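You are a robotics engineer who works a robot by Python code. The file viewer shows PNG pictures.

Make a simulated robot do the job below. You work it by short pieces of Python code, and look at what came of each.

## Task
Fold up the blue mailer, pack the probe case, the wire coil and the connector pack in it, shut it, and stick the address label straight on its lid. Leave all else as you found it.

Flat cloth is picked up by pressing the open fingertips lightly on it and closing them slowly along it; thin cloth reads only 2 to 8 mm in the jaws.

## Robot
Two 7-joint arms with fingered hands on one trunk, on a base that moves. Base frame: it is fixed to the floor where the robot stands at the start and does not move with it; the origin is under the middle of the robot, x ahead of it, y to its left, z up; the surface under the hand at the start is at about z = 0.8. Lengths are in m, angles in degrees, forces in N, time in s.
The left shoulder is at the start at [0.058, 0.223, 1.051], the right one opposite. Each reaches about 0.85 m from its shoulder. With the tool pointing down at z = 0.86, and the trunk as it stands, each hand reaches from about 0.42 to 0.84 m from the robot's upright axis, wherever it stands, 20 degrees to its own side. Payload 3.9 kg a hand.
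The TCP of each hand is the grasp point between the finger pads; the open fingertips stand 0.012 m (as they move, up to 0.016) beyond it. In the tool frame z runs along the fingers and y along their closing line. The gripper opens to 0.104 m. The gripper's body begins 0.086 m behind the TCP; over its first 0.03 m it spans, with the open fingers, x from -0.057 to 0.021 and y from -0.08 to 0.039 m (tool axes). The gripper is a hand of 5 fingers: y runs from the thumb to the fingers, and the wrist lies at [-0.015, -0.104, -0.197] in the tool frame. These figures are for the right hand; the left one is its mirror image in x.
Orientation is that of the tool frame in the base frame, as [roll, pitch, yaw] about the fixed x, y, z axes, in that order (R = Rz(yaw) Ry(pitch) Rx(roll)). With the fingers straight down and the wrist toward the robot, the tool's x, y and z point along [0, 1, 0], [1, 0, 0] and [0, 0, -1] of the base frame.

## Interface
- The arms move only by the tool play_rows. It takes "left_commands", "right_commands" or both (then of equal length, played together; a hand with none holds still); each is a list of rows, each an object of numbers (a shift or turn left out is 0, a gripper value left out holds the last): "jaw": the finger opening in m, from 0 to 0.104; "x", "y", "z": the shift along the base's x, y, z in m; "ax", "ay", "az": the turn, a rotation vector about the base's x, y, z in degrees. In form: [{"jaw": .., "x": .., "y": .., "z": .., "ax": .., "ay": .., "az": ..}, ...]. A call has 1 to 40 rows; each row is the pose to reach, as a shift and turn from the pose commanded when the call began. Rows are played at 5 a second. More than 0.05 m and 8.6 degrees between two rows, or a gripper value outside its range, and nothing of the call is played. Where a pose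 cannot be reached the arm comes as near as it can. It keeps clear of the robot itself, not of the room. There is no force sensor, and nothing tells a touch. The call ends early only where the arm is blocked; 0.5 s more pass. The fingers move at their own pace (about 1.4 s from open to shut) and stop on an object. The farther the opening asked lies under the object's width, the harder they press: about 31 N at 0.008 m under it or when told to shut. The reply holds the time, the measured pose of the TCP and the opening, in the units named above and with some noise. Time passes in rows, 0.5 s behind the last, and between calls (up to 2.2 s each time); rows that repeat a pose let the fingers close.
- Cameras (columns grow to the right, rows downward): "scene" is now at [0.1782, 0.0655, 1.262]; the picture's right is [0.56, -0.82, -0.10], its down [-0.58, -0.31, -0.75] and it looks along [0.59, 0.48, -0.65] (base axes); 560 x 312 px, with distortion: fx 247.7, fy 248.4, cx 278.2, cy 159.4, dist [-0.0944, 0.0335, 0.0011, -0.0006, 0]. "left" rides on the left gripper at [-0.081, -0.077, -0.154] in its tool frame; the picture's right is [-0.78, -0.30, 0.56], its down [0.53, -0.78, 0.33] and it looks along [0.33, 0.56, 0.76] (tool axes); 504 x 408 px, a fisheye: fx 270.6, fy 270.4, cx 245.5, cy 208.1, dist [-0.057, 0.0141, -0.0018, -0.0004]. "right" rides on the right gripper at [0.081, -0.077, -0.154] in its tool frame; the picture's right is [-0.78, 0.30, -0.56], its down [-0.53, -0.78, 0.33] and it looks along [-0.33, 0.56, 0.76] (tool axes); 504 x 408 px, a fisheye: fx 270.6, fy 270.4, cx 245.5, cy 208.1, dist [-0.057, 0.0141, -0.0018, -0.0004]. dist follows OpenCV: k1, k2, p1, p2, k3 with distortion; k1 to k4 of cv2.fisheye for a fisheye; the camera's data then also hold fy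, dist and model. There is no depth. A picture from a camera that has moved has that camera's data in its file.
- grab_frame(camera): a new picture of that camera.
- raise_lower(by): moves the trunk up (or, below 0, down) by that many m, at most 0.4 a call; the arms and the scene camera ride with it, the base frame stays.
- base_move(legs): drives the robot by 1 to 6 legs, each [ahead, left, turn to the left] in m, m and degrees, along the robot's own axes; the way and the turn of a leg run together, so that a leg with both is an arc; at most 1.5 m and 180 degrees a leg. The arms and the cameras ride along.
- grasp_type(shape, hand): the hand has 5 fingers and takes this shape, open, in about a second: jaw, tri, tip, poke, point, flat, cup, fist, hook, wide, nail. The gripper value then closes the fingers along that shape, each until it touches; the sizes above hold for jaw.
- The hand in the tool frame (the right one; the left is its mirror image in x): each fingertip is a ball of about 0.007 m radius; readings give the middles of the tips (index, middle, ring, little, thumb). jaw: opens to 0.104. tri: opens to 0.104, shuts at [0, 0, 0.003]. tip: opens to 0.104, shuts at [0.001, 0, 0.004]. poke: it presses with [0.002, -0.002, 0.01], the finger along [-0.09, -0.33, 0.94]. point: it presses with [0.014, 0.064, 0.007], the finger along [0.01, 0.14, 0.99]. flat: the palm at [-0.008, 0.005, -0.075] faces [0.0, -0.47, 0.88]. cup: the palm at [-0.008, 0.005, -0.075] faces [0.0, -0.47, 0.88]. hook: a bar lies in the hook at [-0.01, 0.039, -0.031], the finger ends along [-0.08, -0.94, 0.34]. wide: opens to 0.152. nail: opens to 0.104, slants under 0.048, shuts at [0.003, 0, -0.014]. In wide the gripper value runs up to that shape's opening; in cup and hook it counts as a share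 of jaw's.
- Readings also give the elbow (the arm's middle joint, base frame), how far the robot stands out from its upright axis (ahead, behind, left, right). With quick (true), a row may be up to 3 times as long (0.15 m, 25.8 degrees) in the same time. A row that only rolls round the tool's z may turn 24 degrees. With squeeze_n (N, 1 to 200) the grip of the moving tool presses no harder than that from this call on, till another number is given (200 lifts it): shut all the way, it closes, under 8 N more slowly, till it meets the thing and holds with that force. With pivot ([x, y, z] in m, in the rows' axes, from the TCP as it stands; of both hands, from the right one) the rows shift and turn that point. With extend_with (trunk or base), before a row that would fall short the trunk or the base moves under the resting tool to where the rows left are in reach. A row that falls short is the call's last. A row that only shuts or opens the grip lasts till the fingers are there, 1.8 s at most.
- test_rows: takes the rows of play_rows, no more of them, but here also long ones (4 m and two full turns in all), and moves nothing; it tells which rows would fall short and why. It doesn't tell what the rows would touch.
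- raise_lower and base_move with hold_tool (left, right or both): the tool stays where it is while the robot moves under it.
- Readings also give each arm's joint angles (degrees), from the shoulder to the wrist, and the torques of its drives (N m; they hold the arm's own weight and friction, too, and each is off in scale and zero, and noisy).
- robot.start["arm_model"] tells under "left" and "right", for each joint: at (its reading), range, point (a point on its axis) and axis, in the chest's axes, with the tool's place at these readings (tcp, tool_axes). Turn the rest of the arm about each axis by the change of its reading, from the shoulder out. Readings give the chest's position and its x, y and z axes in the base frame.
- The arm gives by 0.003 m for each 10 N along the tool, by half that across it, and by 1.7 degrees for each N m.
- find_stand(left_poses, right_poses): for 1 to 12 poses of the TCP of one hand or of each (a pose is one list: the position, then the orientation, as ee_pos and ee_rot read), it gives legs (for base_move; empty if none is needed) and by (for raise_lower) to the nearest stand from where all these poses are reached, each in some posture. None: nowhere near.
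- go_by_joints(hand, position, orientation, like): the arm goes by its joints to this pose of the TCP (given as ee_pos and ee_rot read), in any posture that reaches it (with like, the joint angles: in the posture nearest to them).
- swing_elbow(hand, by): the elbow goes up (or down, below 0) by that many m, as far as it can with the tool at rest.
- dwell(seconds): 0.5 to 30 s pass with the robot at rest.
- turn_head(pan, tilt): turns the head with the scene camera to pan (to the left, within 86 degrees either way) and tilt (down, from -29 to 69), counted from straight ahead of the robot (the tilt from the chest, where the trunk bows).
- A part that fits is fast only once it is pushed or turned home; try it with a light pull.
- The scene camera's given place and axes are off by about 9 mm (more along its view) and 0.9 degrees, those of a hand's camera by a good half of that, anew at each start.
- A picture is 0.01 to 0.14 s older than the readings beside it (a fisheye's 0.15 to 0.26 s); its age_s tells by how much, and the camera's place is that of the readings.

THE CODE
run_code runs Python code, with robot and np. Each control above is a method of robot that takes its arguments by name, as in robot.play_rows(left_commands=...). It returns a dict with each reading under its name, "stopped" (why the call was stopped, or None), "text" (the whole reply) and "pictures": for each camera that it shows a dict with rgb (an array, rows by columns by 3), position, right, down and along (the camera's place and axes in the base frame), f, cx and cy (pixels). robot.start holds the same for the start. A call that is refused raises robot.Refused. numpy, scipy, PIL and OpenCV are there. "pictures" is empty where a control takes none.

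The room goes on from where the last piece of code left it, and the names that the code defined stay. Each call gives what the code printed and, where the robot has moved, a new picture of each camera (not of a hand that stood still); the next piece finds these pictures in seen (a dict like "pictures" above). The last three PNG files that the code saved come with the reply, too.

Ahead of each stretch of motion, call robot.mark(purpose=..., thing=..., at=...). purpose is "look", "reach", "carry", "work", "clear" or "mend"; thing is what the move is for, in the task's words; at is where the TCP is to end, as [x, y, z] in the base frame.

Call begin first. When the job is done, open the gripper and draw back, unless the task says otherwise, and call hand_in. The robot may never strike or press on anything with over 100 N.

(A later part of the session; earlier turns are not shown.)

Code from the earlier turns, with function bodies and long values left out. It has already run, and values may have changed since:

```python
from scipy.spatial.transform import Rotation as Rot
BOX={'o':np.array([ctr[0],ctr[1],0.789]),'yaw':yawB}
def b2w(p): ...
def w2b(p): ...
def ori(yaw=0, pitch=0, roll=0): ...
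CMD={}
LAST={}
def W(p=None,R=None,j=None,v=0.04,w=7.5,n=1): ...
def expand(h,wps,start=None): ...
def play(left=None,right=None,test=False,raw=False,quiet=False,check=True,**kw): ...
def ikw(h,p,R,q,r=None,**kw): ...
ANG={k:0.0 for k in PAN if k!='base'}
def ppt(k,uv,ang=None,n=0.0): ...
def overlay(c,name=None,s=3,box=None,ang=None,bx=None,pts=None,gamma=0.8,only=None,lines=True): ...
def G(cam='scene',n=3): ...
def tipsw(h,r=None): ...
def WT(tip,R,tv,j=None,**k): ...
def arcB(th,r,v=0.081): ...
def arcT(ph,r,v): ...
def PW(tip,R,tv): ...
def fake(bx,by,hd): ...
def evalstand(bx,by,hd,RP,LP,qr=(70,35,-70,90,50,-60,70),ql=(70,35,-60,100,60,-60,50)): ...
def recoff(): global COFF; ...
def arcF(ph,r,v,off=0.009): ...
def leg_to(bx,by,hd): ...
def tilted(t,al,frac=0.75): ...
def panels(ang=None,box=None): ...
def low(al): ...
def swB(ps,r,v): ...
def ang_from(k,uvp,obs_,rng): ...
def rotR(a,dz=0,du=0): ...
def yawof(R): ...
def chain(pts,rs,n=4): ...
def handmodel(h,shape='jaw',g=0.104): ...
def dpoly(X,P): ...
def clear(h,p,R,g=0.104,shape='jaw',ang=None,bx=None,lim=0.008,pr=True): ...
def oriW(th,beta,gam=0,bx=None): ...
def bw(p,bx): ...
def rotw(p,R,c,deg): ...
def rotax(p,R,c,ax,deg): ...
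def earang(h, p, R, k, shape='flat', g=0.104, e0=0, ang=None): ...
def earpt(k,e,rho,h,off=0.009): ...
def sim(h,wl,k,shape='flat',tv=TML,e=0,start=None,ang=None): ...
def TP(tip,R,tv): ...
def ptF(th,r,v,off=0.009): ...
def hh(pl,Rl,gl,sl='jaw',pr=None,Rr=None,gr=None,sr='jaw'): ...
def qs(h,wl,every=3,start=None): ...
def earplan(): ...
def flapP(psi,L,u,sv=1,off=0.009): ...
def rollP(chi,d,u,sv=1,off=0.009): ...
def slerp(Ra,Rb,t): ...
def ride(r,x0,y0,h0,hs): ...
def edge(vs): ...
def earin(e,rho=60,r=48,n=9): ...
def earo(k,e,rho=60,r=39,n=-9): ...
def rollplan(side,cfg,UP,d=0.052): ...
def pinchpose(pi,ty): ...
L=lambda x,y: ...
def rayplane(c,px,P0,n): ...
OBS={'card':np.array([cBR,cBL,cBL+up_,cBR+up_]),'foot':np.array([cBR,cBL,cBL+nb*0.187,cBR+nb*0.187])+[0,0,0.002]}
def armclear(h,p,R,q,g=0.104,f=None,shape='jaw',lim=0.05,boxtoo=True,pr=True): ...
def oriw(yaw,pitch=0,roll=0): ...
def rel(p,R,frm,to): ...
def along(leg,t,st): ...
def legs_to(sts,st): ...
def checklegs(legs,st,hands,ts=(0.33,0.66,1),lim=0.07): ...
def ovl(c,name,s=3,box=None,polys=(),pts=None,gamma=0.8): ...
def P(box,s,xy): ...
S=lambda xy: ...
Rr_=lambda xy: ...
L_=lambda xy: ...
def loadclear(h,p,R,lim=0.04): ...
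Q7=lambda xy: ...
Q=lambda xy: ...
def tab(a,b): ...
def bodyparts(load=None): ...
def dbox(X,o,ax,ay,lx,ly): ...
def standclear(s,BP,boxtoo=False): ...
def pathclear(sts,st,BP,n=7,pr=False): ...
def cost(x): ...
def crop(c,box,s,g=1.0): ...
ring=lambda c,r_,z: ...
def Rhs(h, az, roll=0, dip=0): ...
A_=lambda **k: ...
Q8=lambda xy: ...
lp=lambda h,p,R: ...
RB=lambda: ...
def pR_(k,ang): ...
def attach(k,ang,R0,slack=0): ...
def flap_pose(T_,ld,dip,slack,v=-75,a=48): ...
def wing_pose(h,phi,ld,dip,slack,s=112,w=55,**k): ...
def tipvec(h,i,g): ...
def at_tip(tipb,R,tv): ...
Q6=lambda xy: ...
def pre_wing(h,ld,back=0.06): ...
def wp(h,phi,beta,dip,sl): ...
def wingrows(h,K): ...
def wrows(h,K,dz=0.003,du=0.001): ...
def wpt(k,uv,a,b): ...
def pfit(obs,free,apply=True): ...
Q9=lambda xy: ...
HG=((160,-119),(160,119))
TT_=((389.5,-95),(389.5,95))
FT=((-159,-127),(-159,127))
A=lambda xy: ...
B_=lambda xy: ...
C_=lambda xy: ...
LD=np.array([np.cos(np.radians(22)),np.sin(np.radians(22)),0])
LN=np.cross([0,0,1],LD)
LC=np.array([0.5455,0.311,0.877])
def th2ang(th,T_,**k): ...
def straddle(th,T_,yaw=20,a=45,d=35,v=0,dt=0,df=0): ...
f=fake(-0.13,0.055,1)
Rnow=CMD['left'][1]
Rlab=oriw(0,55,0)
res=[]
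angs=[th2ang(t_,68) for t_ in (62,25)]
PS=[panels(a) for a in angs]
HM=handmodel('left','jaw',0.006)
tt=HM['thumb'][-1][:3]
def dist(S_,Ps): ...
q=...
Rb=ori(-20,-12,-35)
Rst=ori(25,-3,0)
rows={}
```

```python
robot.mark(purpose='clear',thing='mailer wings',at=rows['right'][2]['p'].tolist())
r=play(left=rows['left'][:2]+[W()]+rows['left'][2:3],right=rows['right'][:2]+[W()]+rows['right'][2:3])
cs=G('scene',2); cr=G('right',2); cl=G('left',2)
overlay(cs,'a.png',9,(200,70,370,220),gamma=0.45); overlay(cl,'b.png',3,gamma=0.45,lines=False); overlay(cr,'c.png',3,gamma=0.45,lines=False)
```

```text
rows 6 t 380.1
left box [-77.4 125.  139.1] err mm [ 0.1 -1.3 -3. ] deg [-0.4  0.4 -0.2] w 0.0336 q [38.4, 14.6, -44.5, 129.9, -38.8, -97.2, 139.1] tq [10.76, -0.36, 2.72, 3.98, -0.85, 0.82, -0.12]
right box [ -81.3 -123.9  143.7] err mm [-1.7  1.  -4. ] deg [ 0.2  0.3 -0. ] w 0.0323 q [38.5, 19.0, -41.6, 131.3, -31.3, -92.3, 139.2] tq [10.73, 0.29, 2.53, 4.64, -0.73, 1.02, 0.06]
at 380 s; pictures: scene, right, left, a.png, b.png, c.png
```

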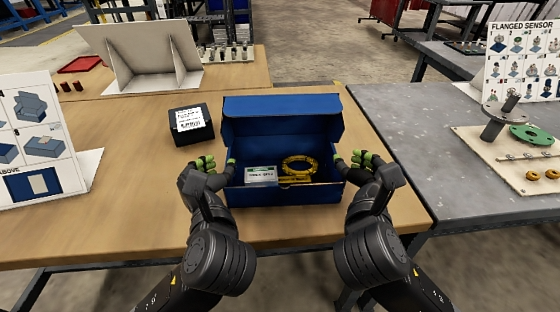

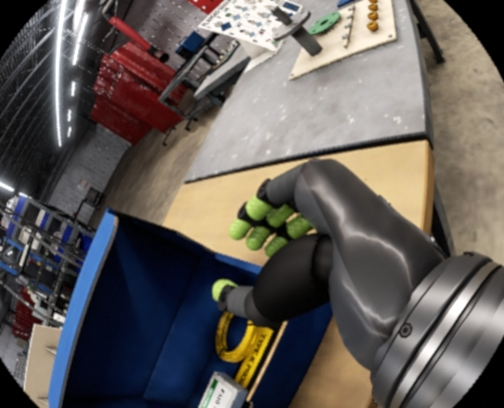

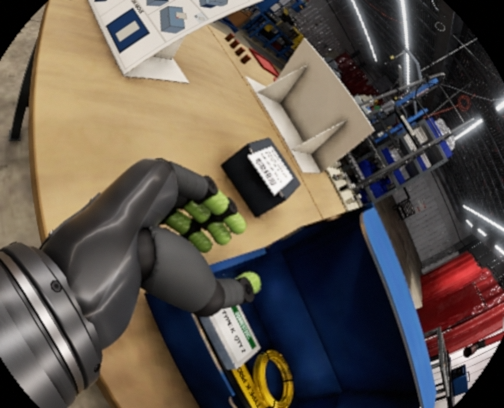

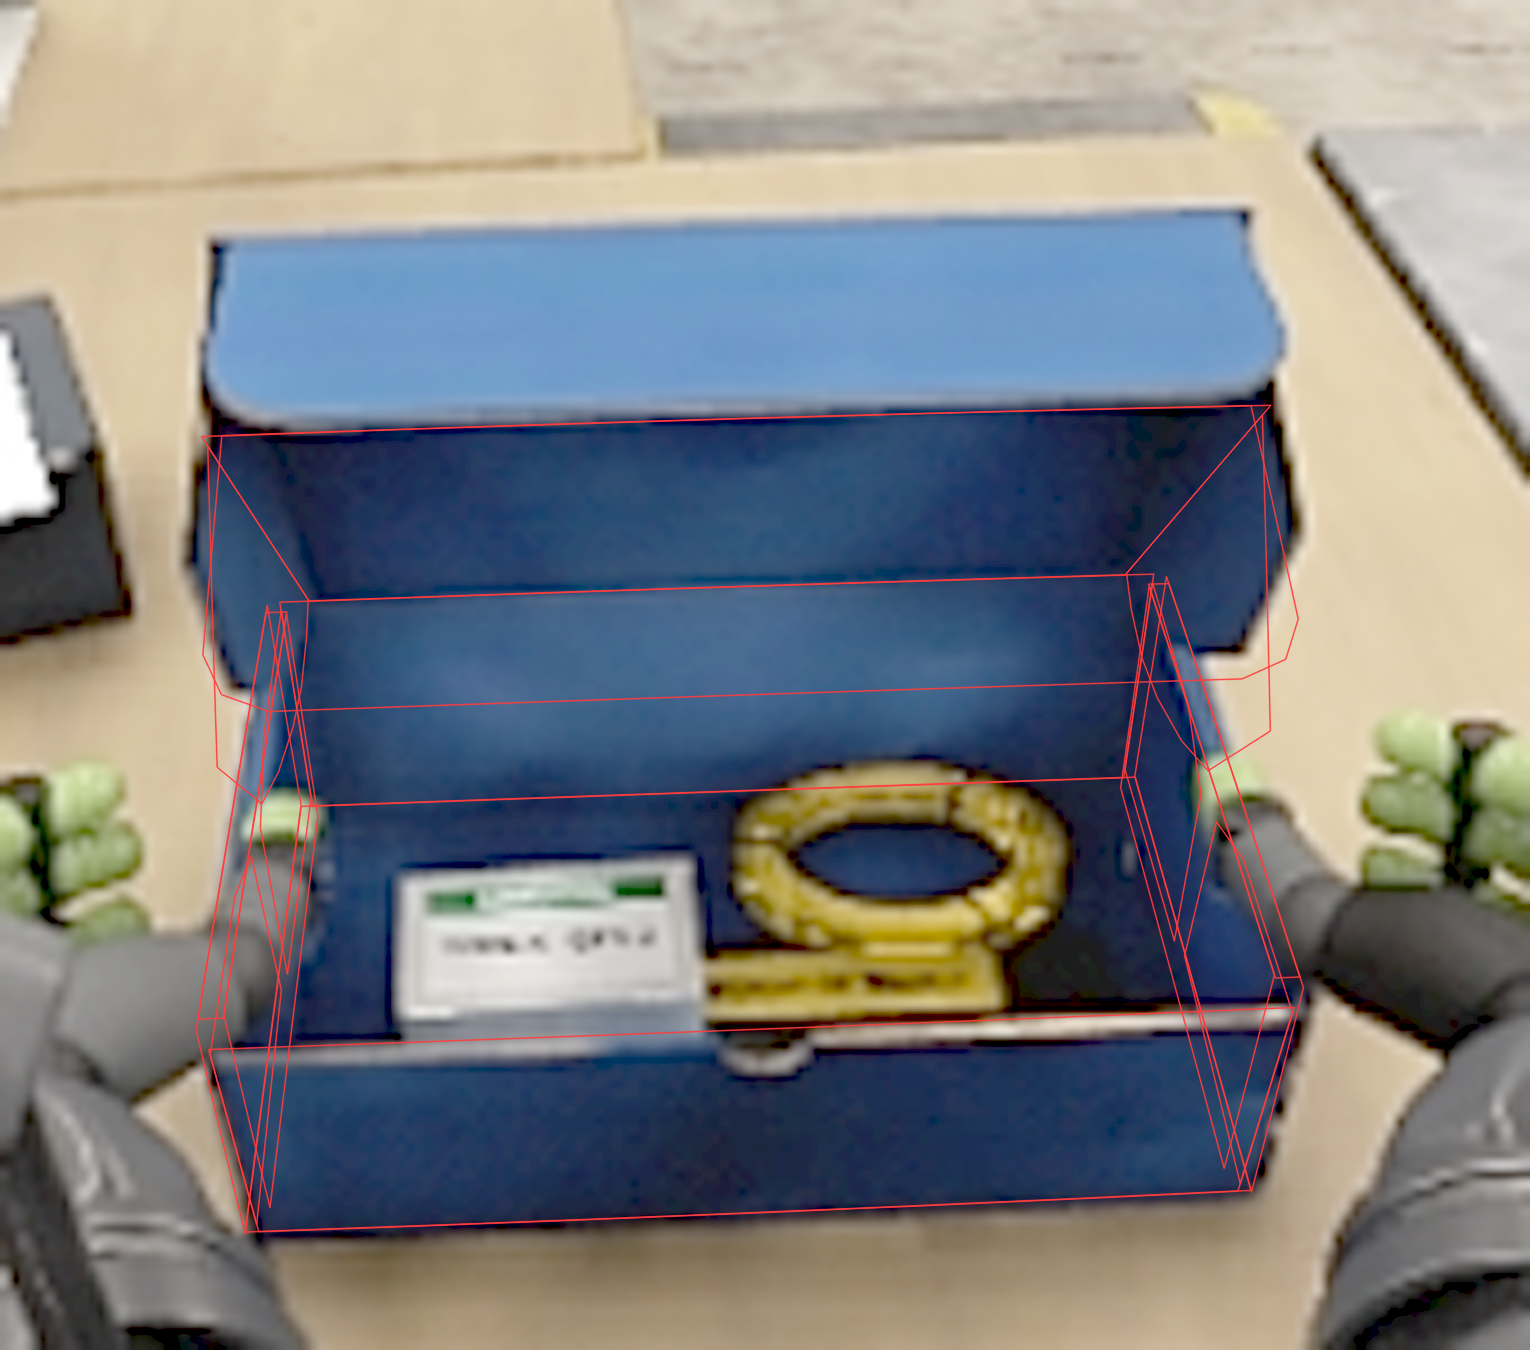

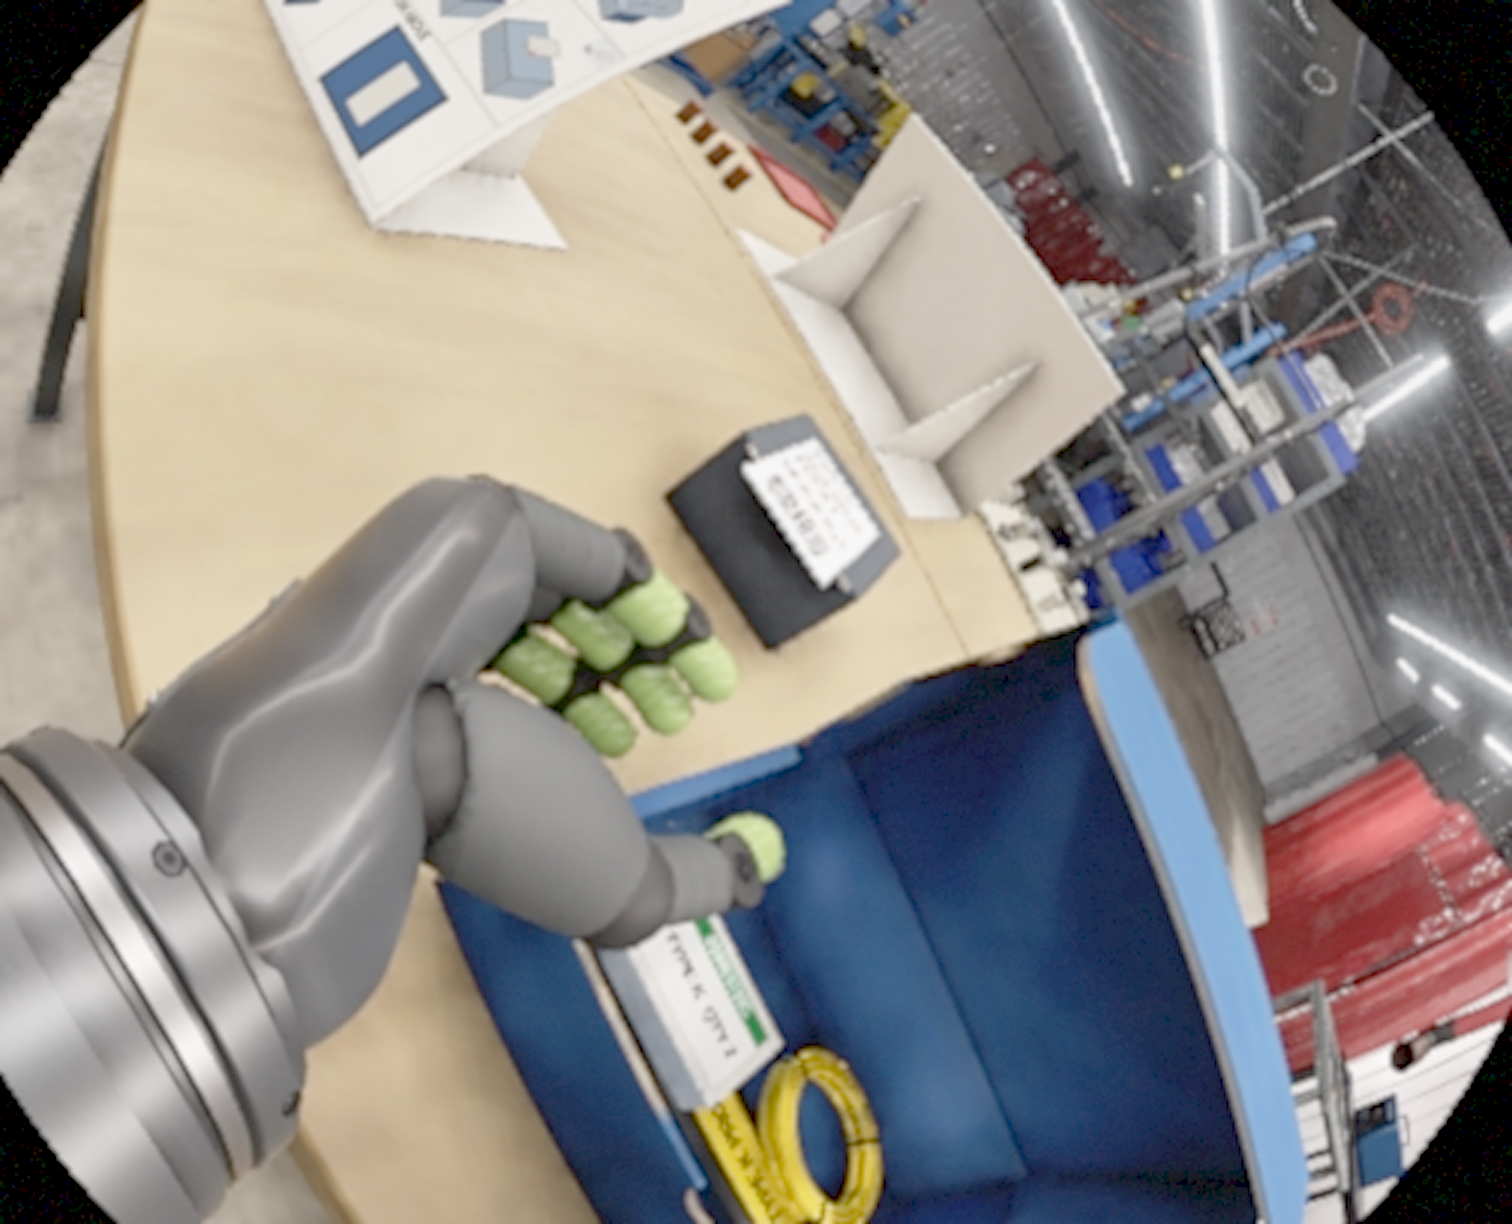

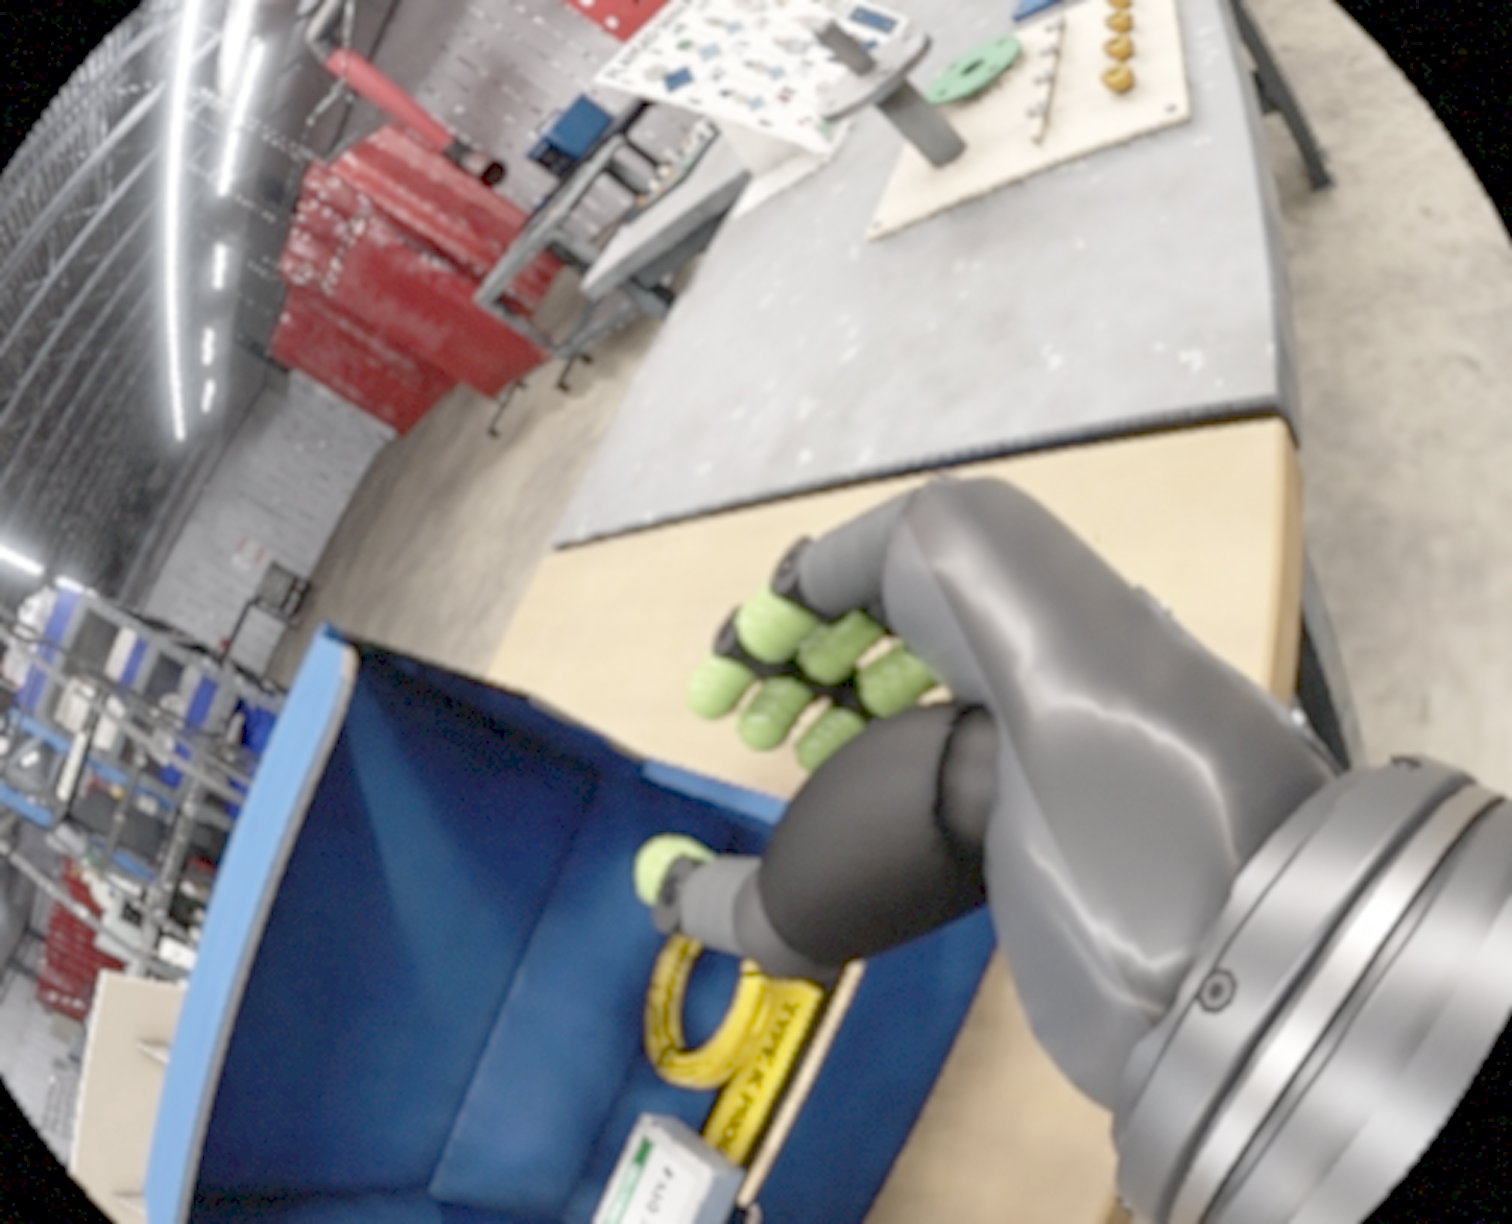

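```python
ANG.update(lid=24,B=87,wL=77,wR=77)
obs=[(cs,Q9((210,240)),'lid',(317,119)),(cs,Q9((1251,209)),'lid',(317,-119)),(cs,Q9((188,560)),'wL',(288,188)),(cs,Q9((1302,528)),'wR',(288,-188)),(cs,Q9((235,686)),'wL',(229,188)),(cs,Q9((1243,648)),'wR',(229,-188)),
(cs,Q9((243,1240)),'base',(-82,131)),(cs,Q9((1257,1197)),'base',(-82,-131)),(cs,Q9((500,415)),'T',TT_),(cs,Q9((1100,395)),'T',TT_),(cs,Q9((400,1055)),'F',FT),(cs,Q9((1100,1022)),'F',FT),(cs,Q9((700,588)),'B',HG),
(cl,Q((1118,615)),'lid',(317,119)),(cr,Q((328,623)),'lid',(317,-119)),(cl,Q((950,1010)),'B',HG),(cr,Q((510,965)),'B',HG)]
pfit(obs,['x','y','yaw','lid','B','T','F','wL','wR'])
crop(cl,(225,195,345,305),12,0.4).save('b.png'); crop(cr,(150,205,270,305),12,0.4).save('c.png'); overlay(cs,'a.png',9,(200,70,370,220),gamma=0.45)
```

```text
pfit {'lid': 26.3, 'B': 85.3, 'T': 73.4, 'F': 84.5, 'wL': 83.5, 'wR': 83.3} [0.4246 0.0607 0.8   ] 3.47 res [0.9, -0.9, -0.5, -0.5, 0.1, -0.6, -0.2, -1.0, -0.0, -0.3, 0.1, 0.2, 0.9, -0.3, 0.2, -0.3, -0.2, 0.2, -0.3, 0.3, -0.7, -1.8, -0.9, 1.9, -0.2, -1.4, 4.0]
at 380 s; pictures: b.png, c.png, a.png
```

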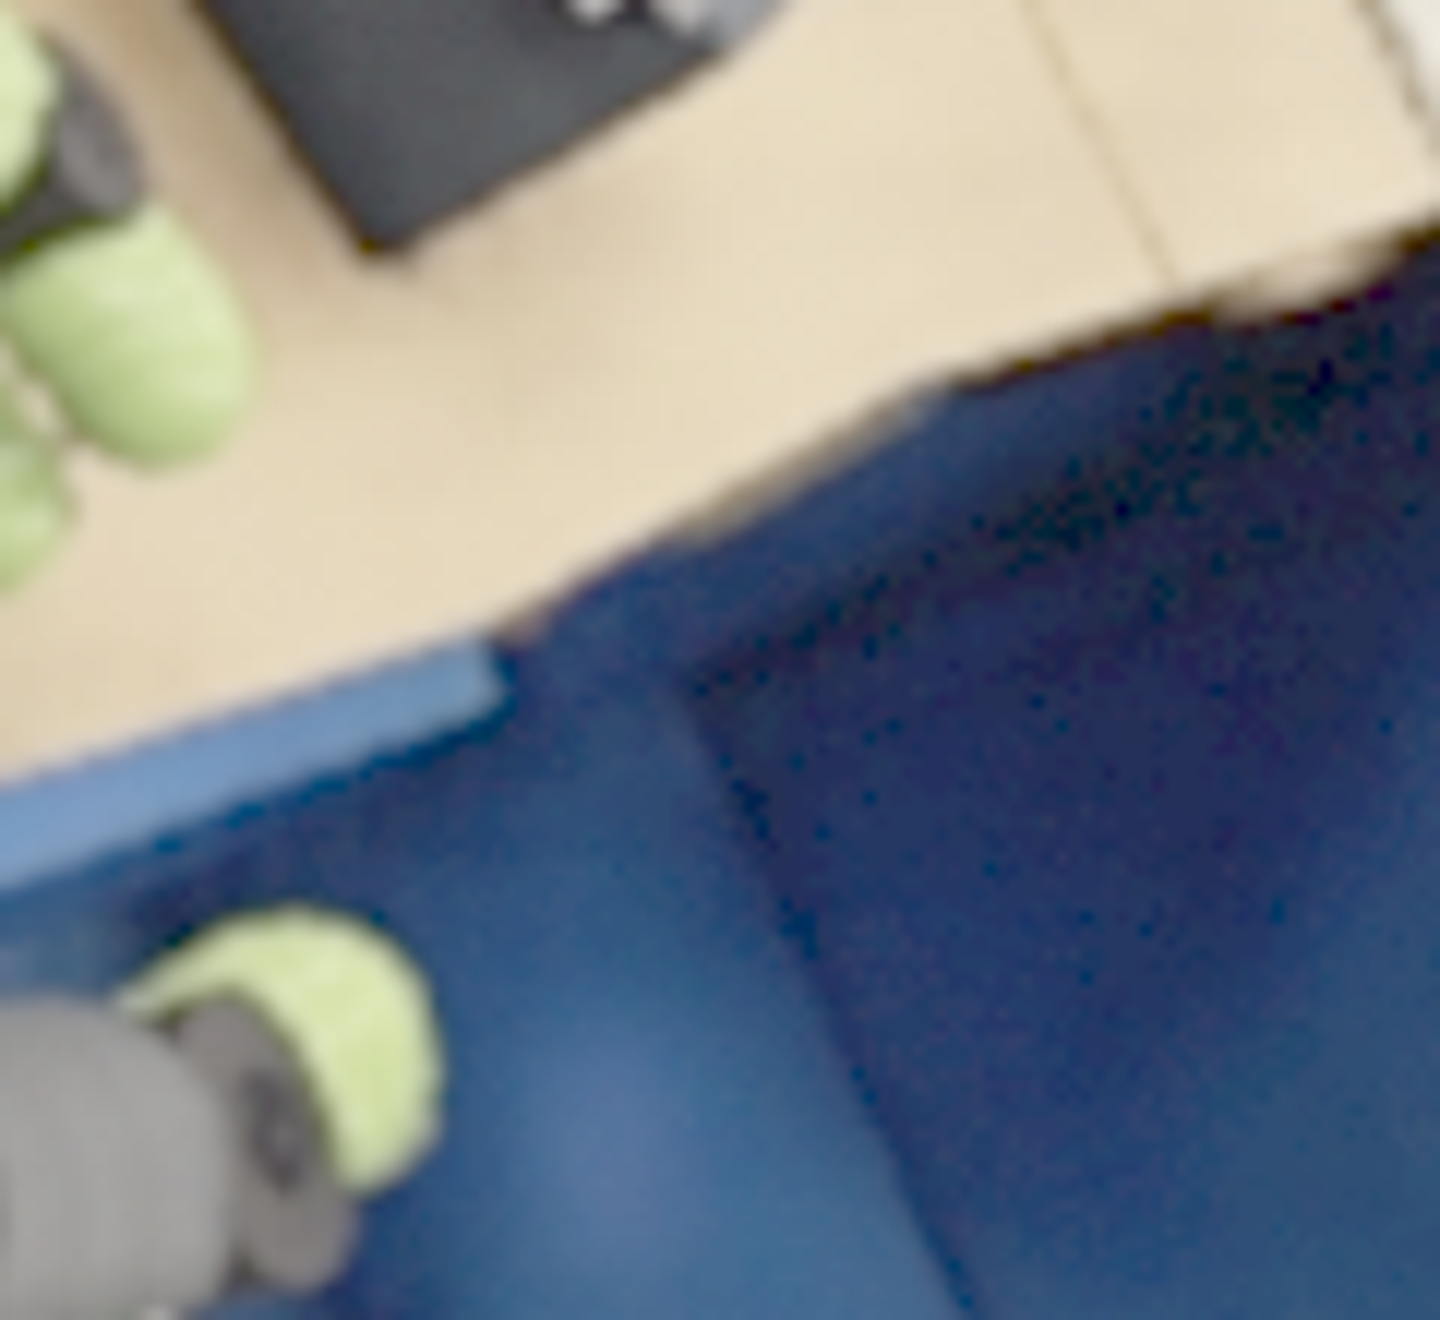

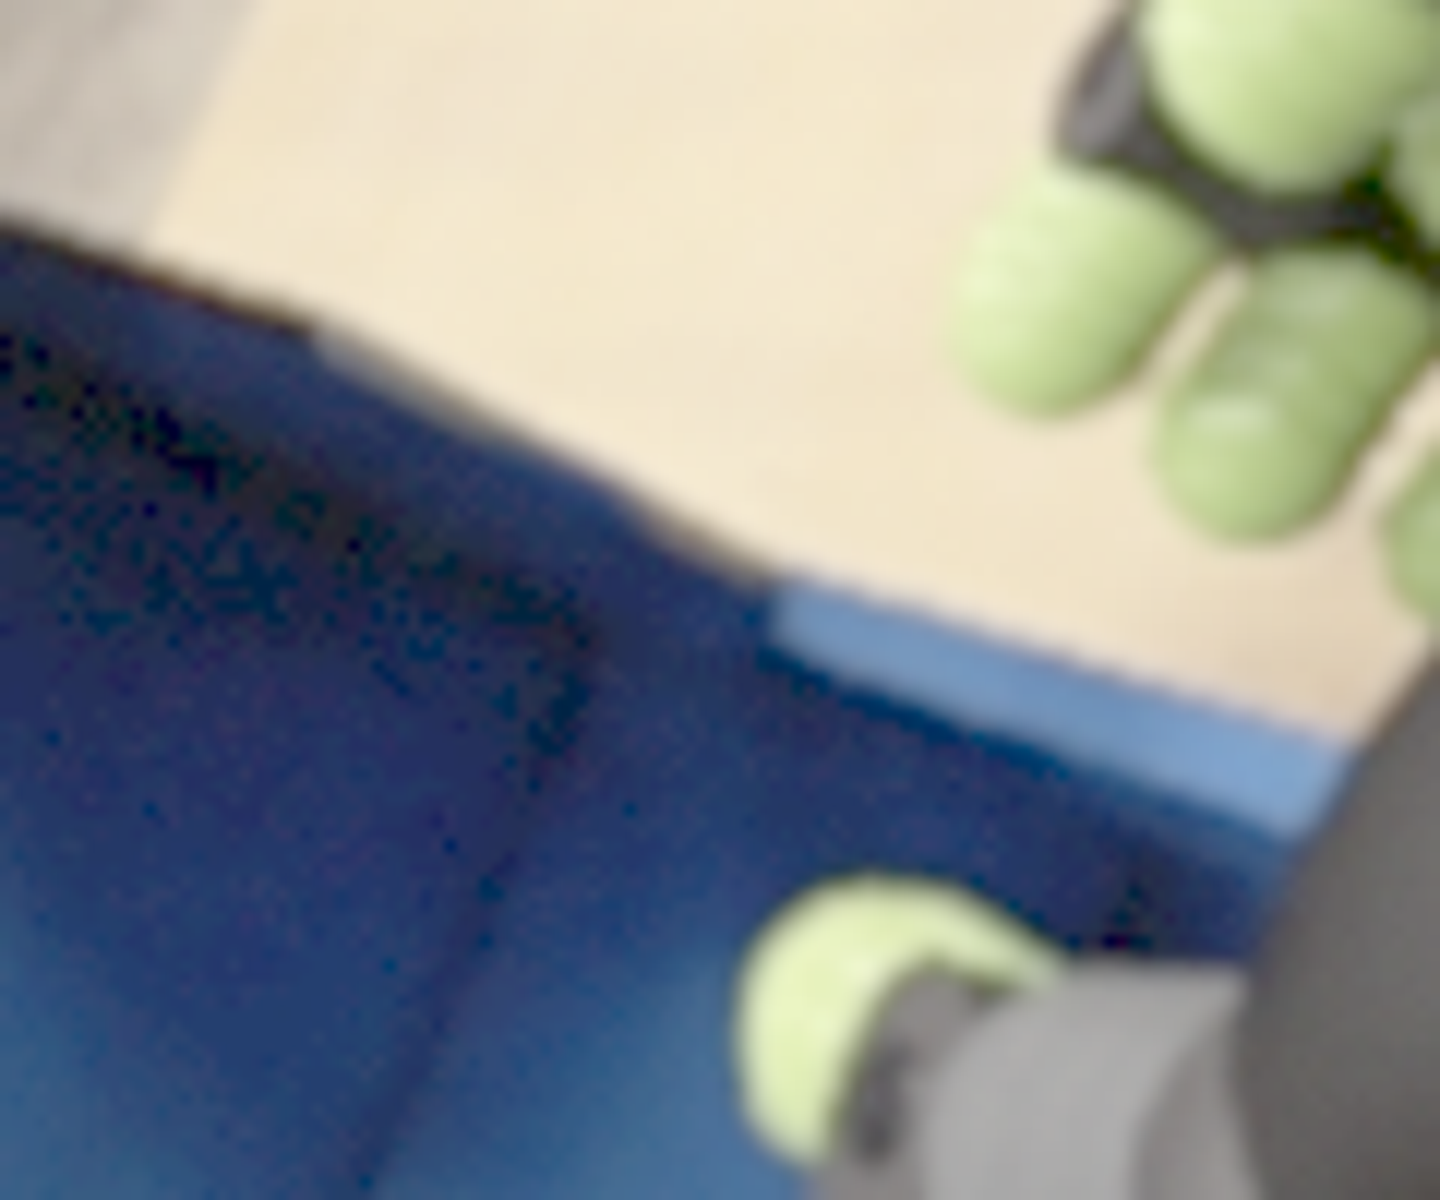

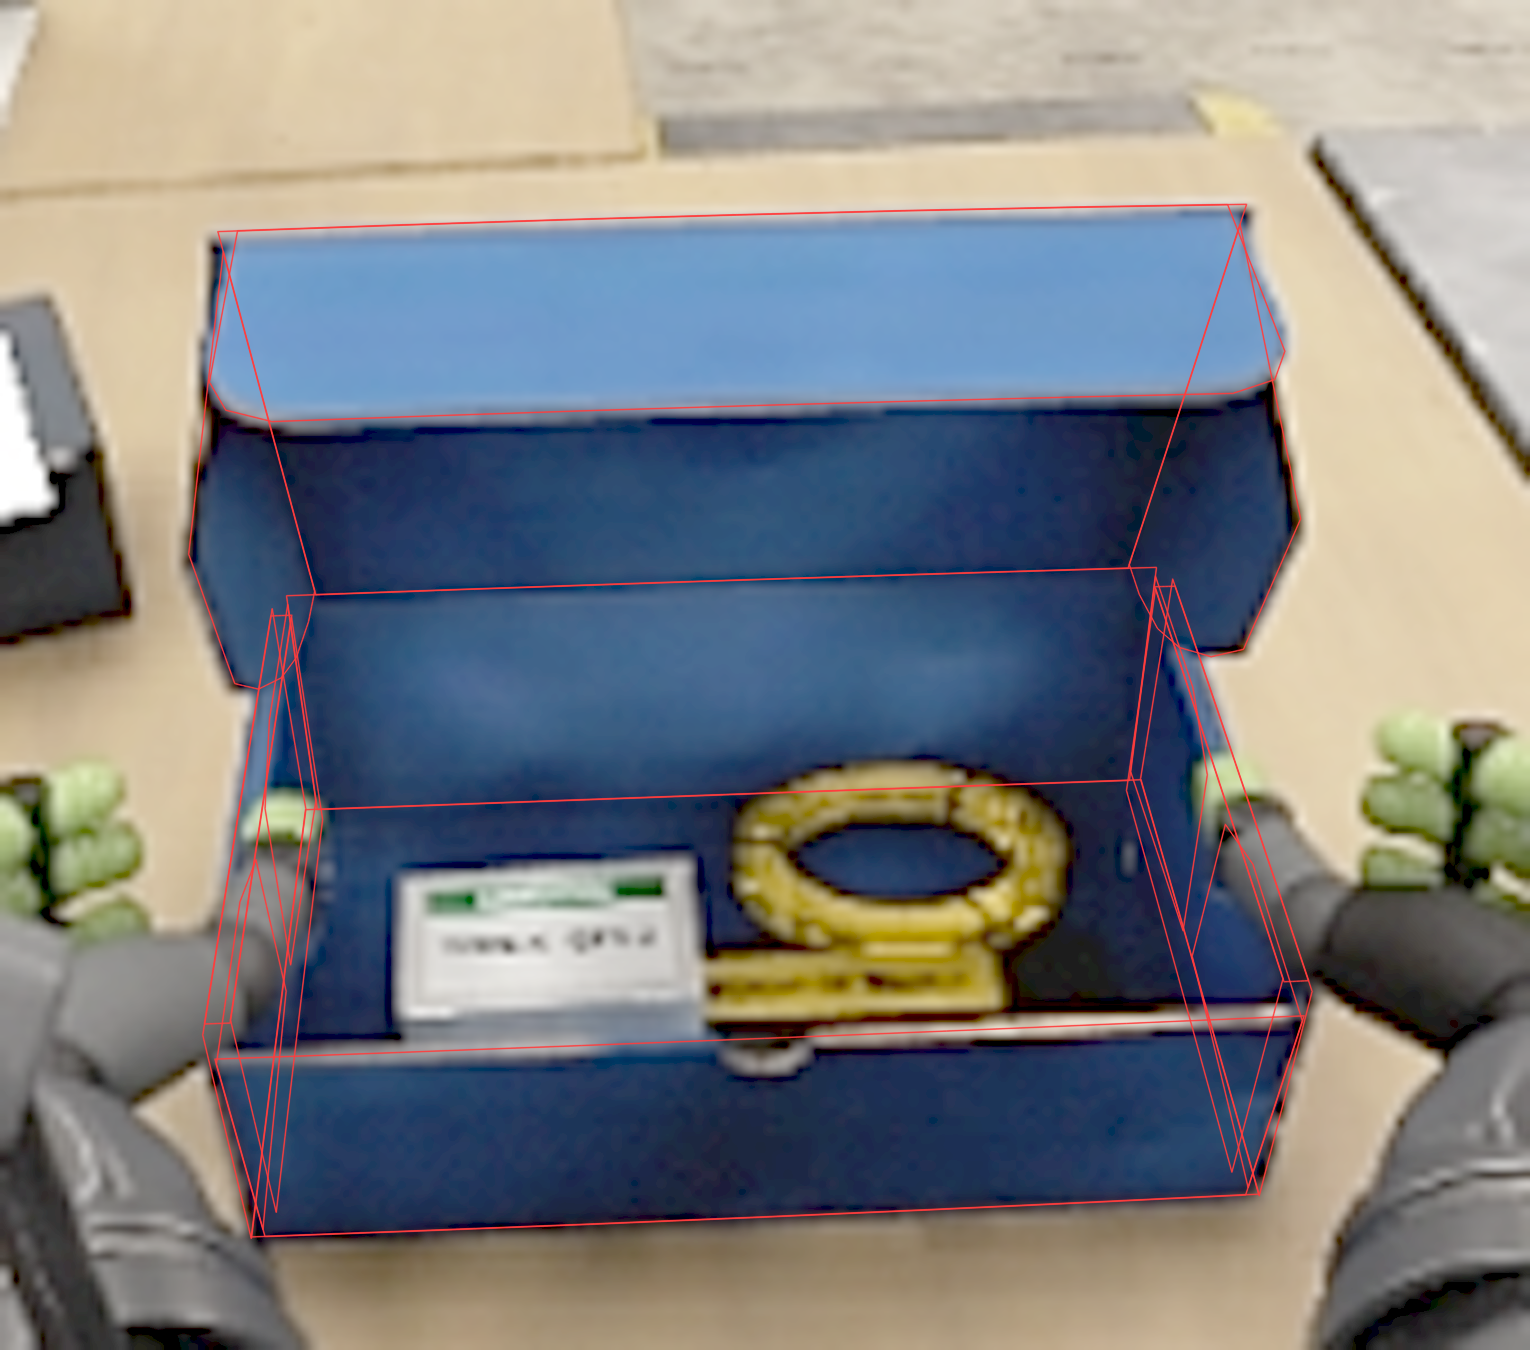

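```python
print(ANG); print(BOX); 
for h in rows:
    print(h)
    for w in rows[h]: print(None if w['p'] is None else (w2b(w['p'])*1000).round(), w['j'], w['v'], w['n'])
print({k:v for k,v in LAST.items()})
cS=G('scene',3); overlay(cS,'s.png',3)
cL=G('left',3); overlay(cL,'l.png',2); cR=G('right',3); overlay(cR,'r.png',2)
```

```text
{'F': np.float64(84.50577010671866), 'B': np.float64(85.31209139952156), 'eFL': 90, 'eFR': 90, 'eBL': 90, 'eBR': 90, 'lid': np.float64(26.277181519635587), 'wL': np.float64(83.4571488295719), 'wR': np.float64(83.29852171857334), 'T': np.float64(73.44096704184692), 'oL': 90, 'sL': 90, 'iL': 90, 'oR': 90, 'sR': 90, 'iR': 90, 'pit': 0, 'rol': 0, 'tilt': 0}
{'o': array([0.4246, 0.0607, 0.8   ]), 'yaw': np.float64(0.06048363982767225)}
left
[-25. 109. 128.] 0.016 0.04 1
[-25. 109. 130.] 0.032 0.04 1
[-76. 128. 142.] None 0.022 1
[-83. 187. 155.] 0.025 0.04 1
[-33. 212. 150.] 0.015 0.04 1
[ 27. 202. 140.] 0.006 0.04 1
right
[ -27. -104.  133.] 0.016 0.04 1
[ -27. -104.  135.] 0.032 0.04 1
[ -78. -123.  148.] None 0.022 1
[-134. -133.  190.] 0.045 0.04 1
[-144.  -68.  250.] 0.06 0.04 1
[-108.   17.  265.] 0.072 0.04 1
{'stopped': None, 'time': 380.1, 'left_ee_pos': [0.3413, 0.1827, 0.9391], 'left_ee_rot': [-135.4, 77.6, -151.7], 'left_grip_width': 0.0336, 'left_shape': 'jaw', 'left_fingertips': [[-0.0063, 0.023, 0.0026], [0.0112, 0.0233, 0.0035], [0.028, 0.0227, -0.0002], [0.0424, 0.0263, -0.0134], [0.0005, -0.0233, 0.0028]], 'left_joint angles': [38.4, 14.6, -44.5, 129.9, -38.8, -97.2, 139.1], 'left_joint torques': [10.76, -0.36, 2.72, 3.98, -0.85, 0.82, -0.12], 'left_elbow': [-0.0056, 0.3495, 0.7828], 'right_ee_pos': [0.3522, -0.066, 0.9437], 'right_ee_rot': [-136.1, -77.7, -21.0], 'right_grip_width': 0.0323, 'right_shape': 'jaw', 'right_fingertips':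 [[0.0062, 0.0235, 0.004], [-0.0113, 0.0221, 0.0042], [-0.0272, 0.0241, 0.0009], [-0.0423, 0.0267, -0.012], [0.0001, -0.0235, 0.0032]], 'right_joint angles': [38.5, 19.0, -41.6, 131.3, -31.3, -92.3, 139.2], 'right_joint torques': [10.73, 0.29, 2.53, 4.64, -0.73, 1.02, 0.06], 'right_elbow': [0.0032, -0.2626, 0.7871], 'trunk travel left (down, up)': [-0.178, 0.214], 'robot x, y, heading': [-0.2219, 0.0516, 0.9], 'stands out': [0.597, 0.405, 0.369, 0.389], 'chest position': [-0.1706, 0.0539, 1.0639], 'chest axes': [[0.9806, 0.0155, -0.1953], [-0.0162, 0.9999, -0.0018], [0.1953, 0.0049, 0.9807]], 'head pan, tilt': [-0.1, 30.1], 'arm_model': {'left': {'at': [18.62, 80.15, 42.15, 120.43, 88.36, -105.66, 24.17], 'range': [[-66.0, 170.0], [-23.0, 147.0], [-147.0, 147.0], [2.0, 144.0], [-164.0, 164.0], [-115.0, 115.0], [-172.0, 172.0]], 'point': [[0.0229, 0.1464, -0.0024], [0.0228, 0.2159, -0.002], [0.0283, 0.3128, -0.0172], [0.0507, 0.5412, -0.0351], [0.0936, 0.5201, 0.0514], [0.1724, 0.4368, 0.2221], [0.2135, 0.4377, 0.1856]], 'axis': [[0.0012, -1.0, -0.0067], [0.9423, -0.0011, 0.3347], [-0.056, -0.9864, 0.1545], [0.8771, -0.1226, -0.4645], [-0.383, 0.4051, -0.8302], [-0.2648, -0.9091, -0.3215], [-0.7487, -0.0163, 0.6627]], 'slides': [False, False, False, False, False, False, False], 'tcp': [0.3141, 0.4257, 0.0493], 'tool_axes': [[-0.0073, 0.9998, 0.0164], [0.98, 0.0039, 0.1991], [0.1991, 0.0175, -0.9798]]}, 'right': {'at': [119.11, 16.09, -67.74, 110.18, -101.83, 111.37, -91.48], 'range': [[-66.0, 170.0], [-23.0, 147.0], [-147.0, 147.0], [2.0, 144.0], [-164.0, 164.0], [-115.0, 115.0], [-172.0, 172.0]], 'point': [[0.0233, -0.1607, -0.0045], [0.0234, -0.2302, -0.005], [0.1052, -0.2577, 0.0421], [0.2966, -0.304, 0.1613], [0.2875, -0.2133, 0.1995], [0.2345, -0.0225, 0.2547], [0.2758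, -0.0221, 0.2183]], 'axis': [[0.0012, -1.0, -0.0067], [0.5007, 0.0064, -0.8656], [0.832, -0.2794, 0.4792], [-0.5538, -0.3697, 0.7461], [-0.2576, 0.9282, 0.2687], [-0.6614, 0.0334, -0.7493], [0.7499, 0.007, -0.6616]], 'slides': [False, False, False, False, False, False, False], 'tcp': [0.3764, -0.0057, 0.0826], 'tool_axes': [[-0.0003, 0.9999, 0.0102], [0.9797, -0.0017, 0.2007], [0.2007, 0.0101, -0.9796]]}}, 'left hand out of reach, approached as far as the arm can': 'row 12 (row 12: joint 1, 2 at its end (1 is at the shoulder); short by 0.016 m and 0.0 degrees)', "left joints allow a turn about the tool's z of": [360.0, -70.0], "right joints allow a turn about the tool's z of": [80.0, -230.0]}
at 380 s; pictures: s.png, l.png, r.png
```

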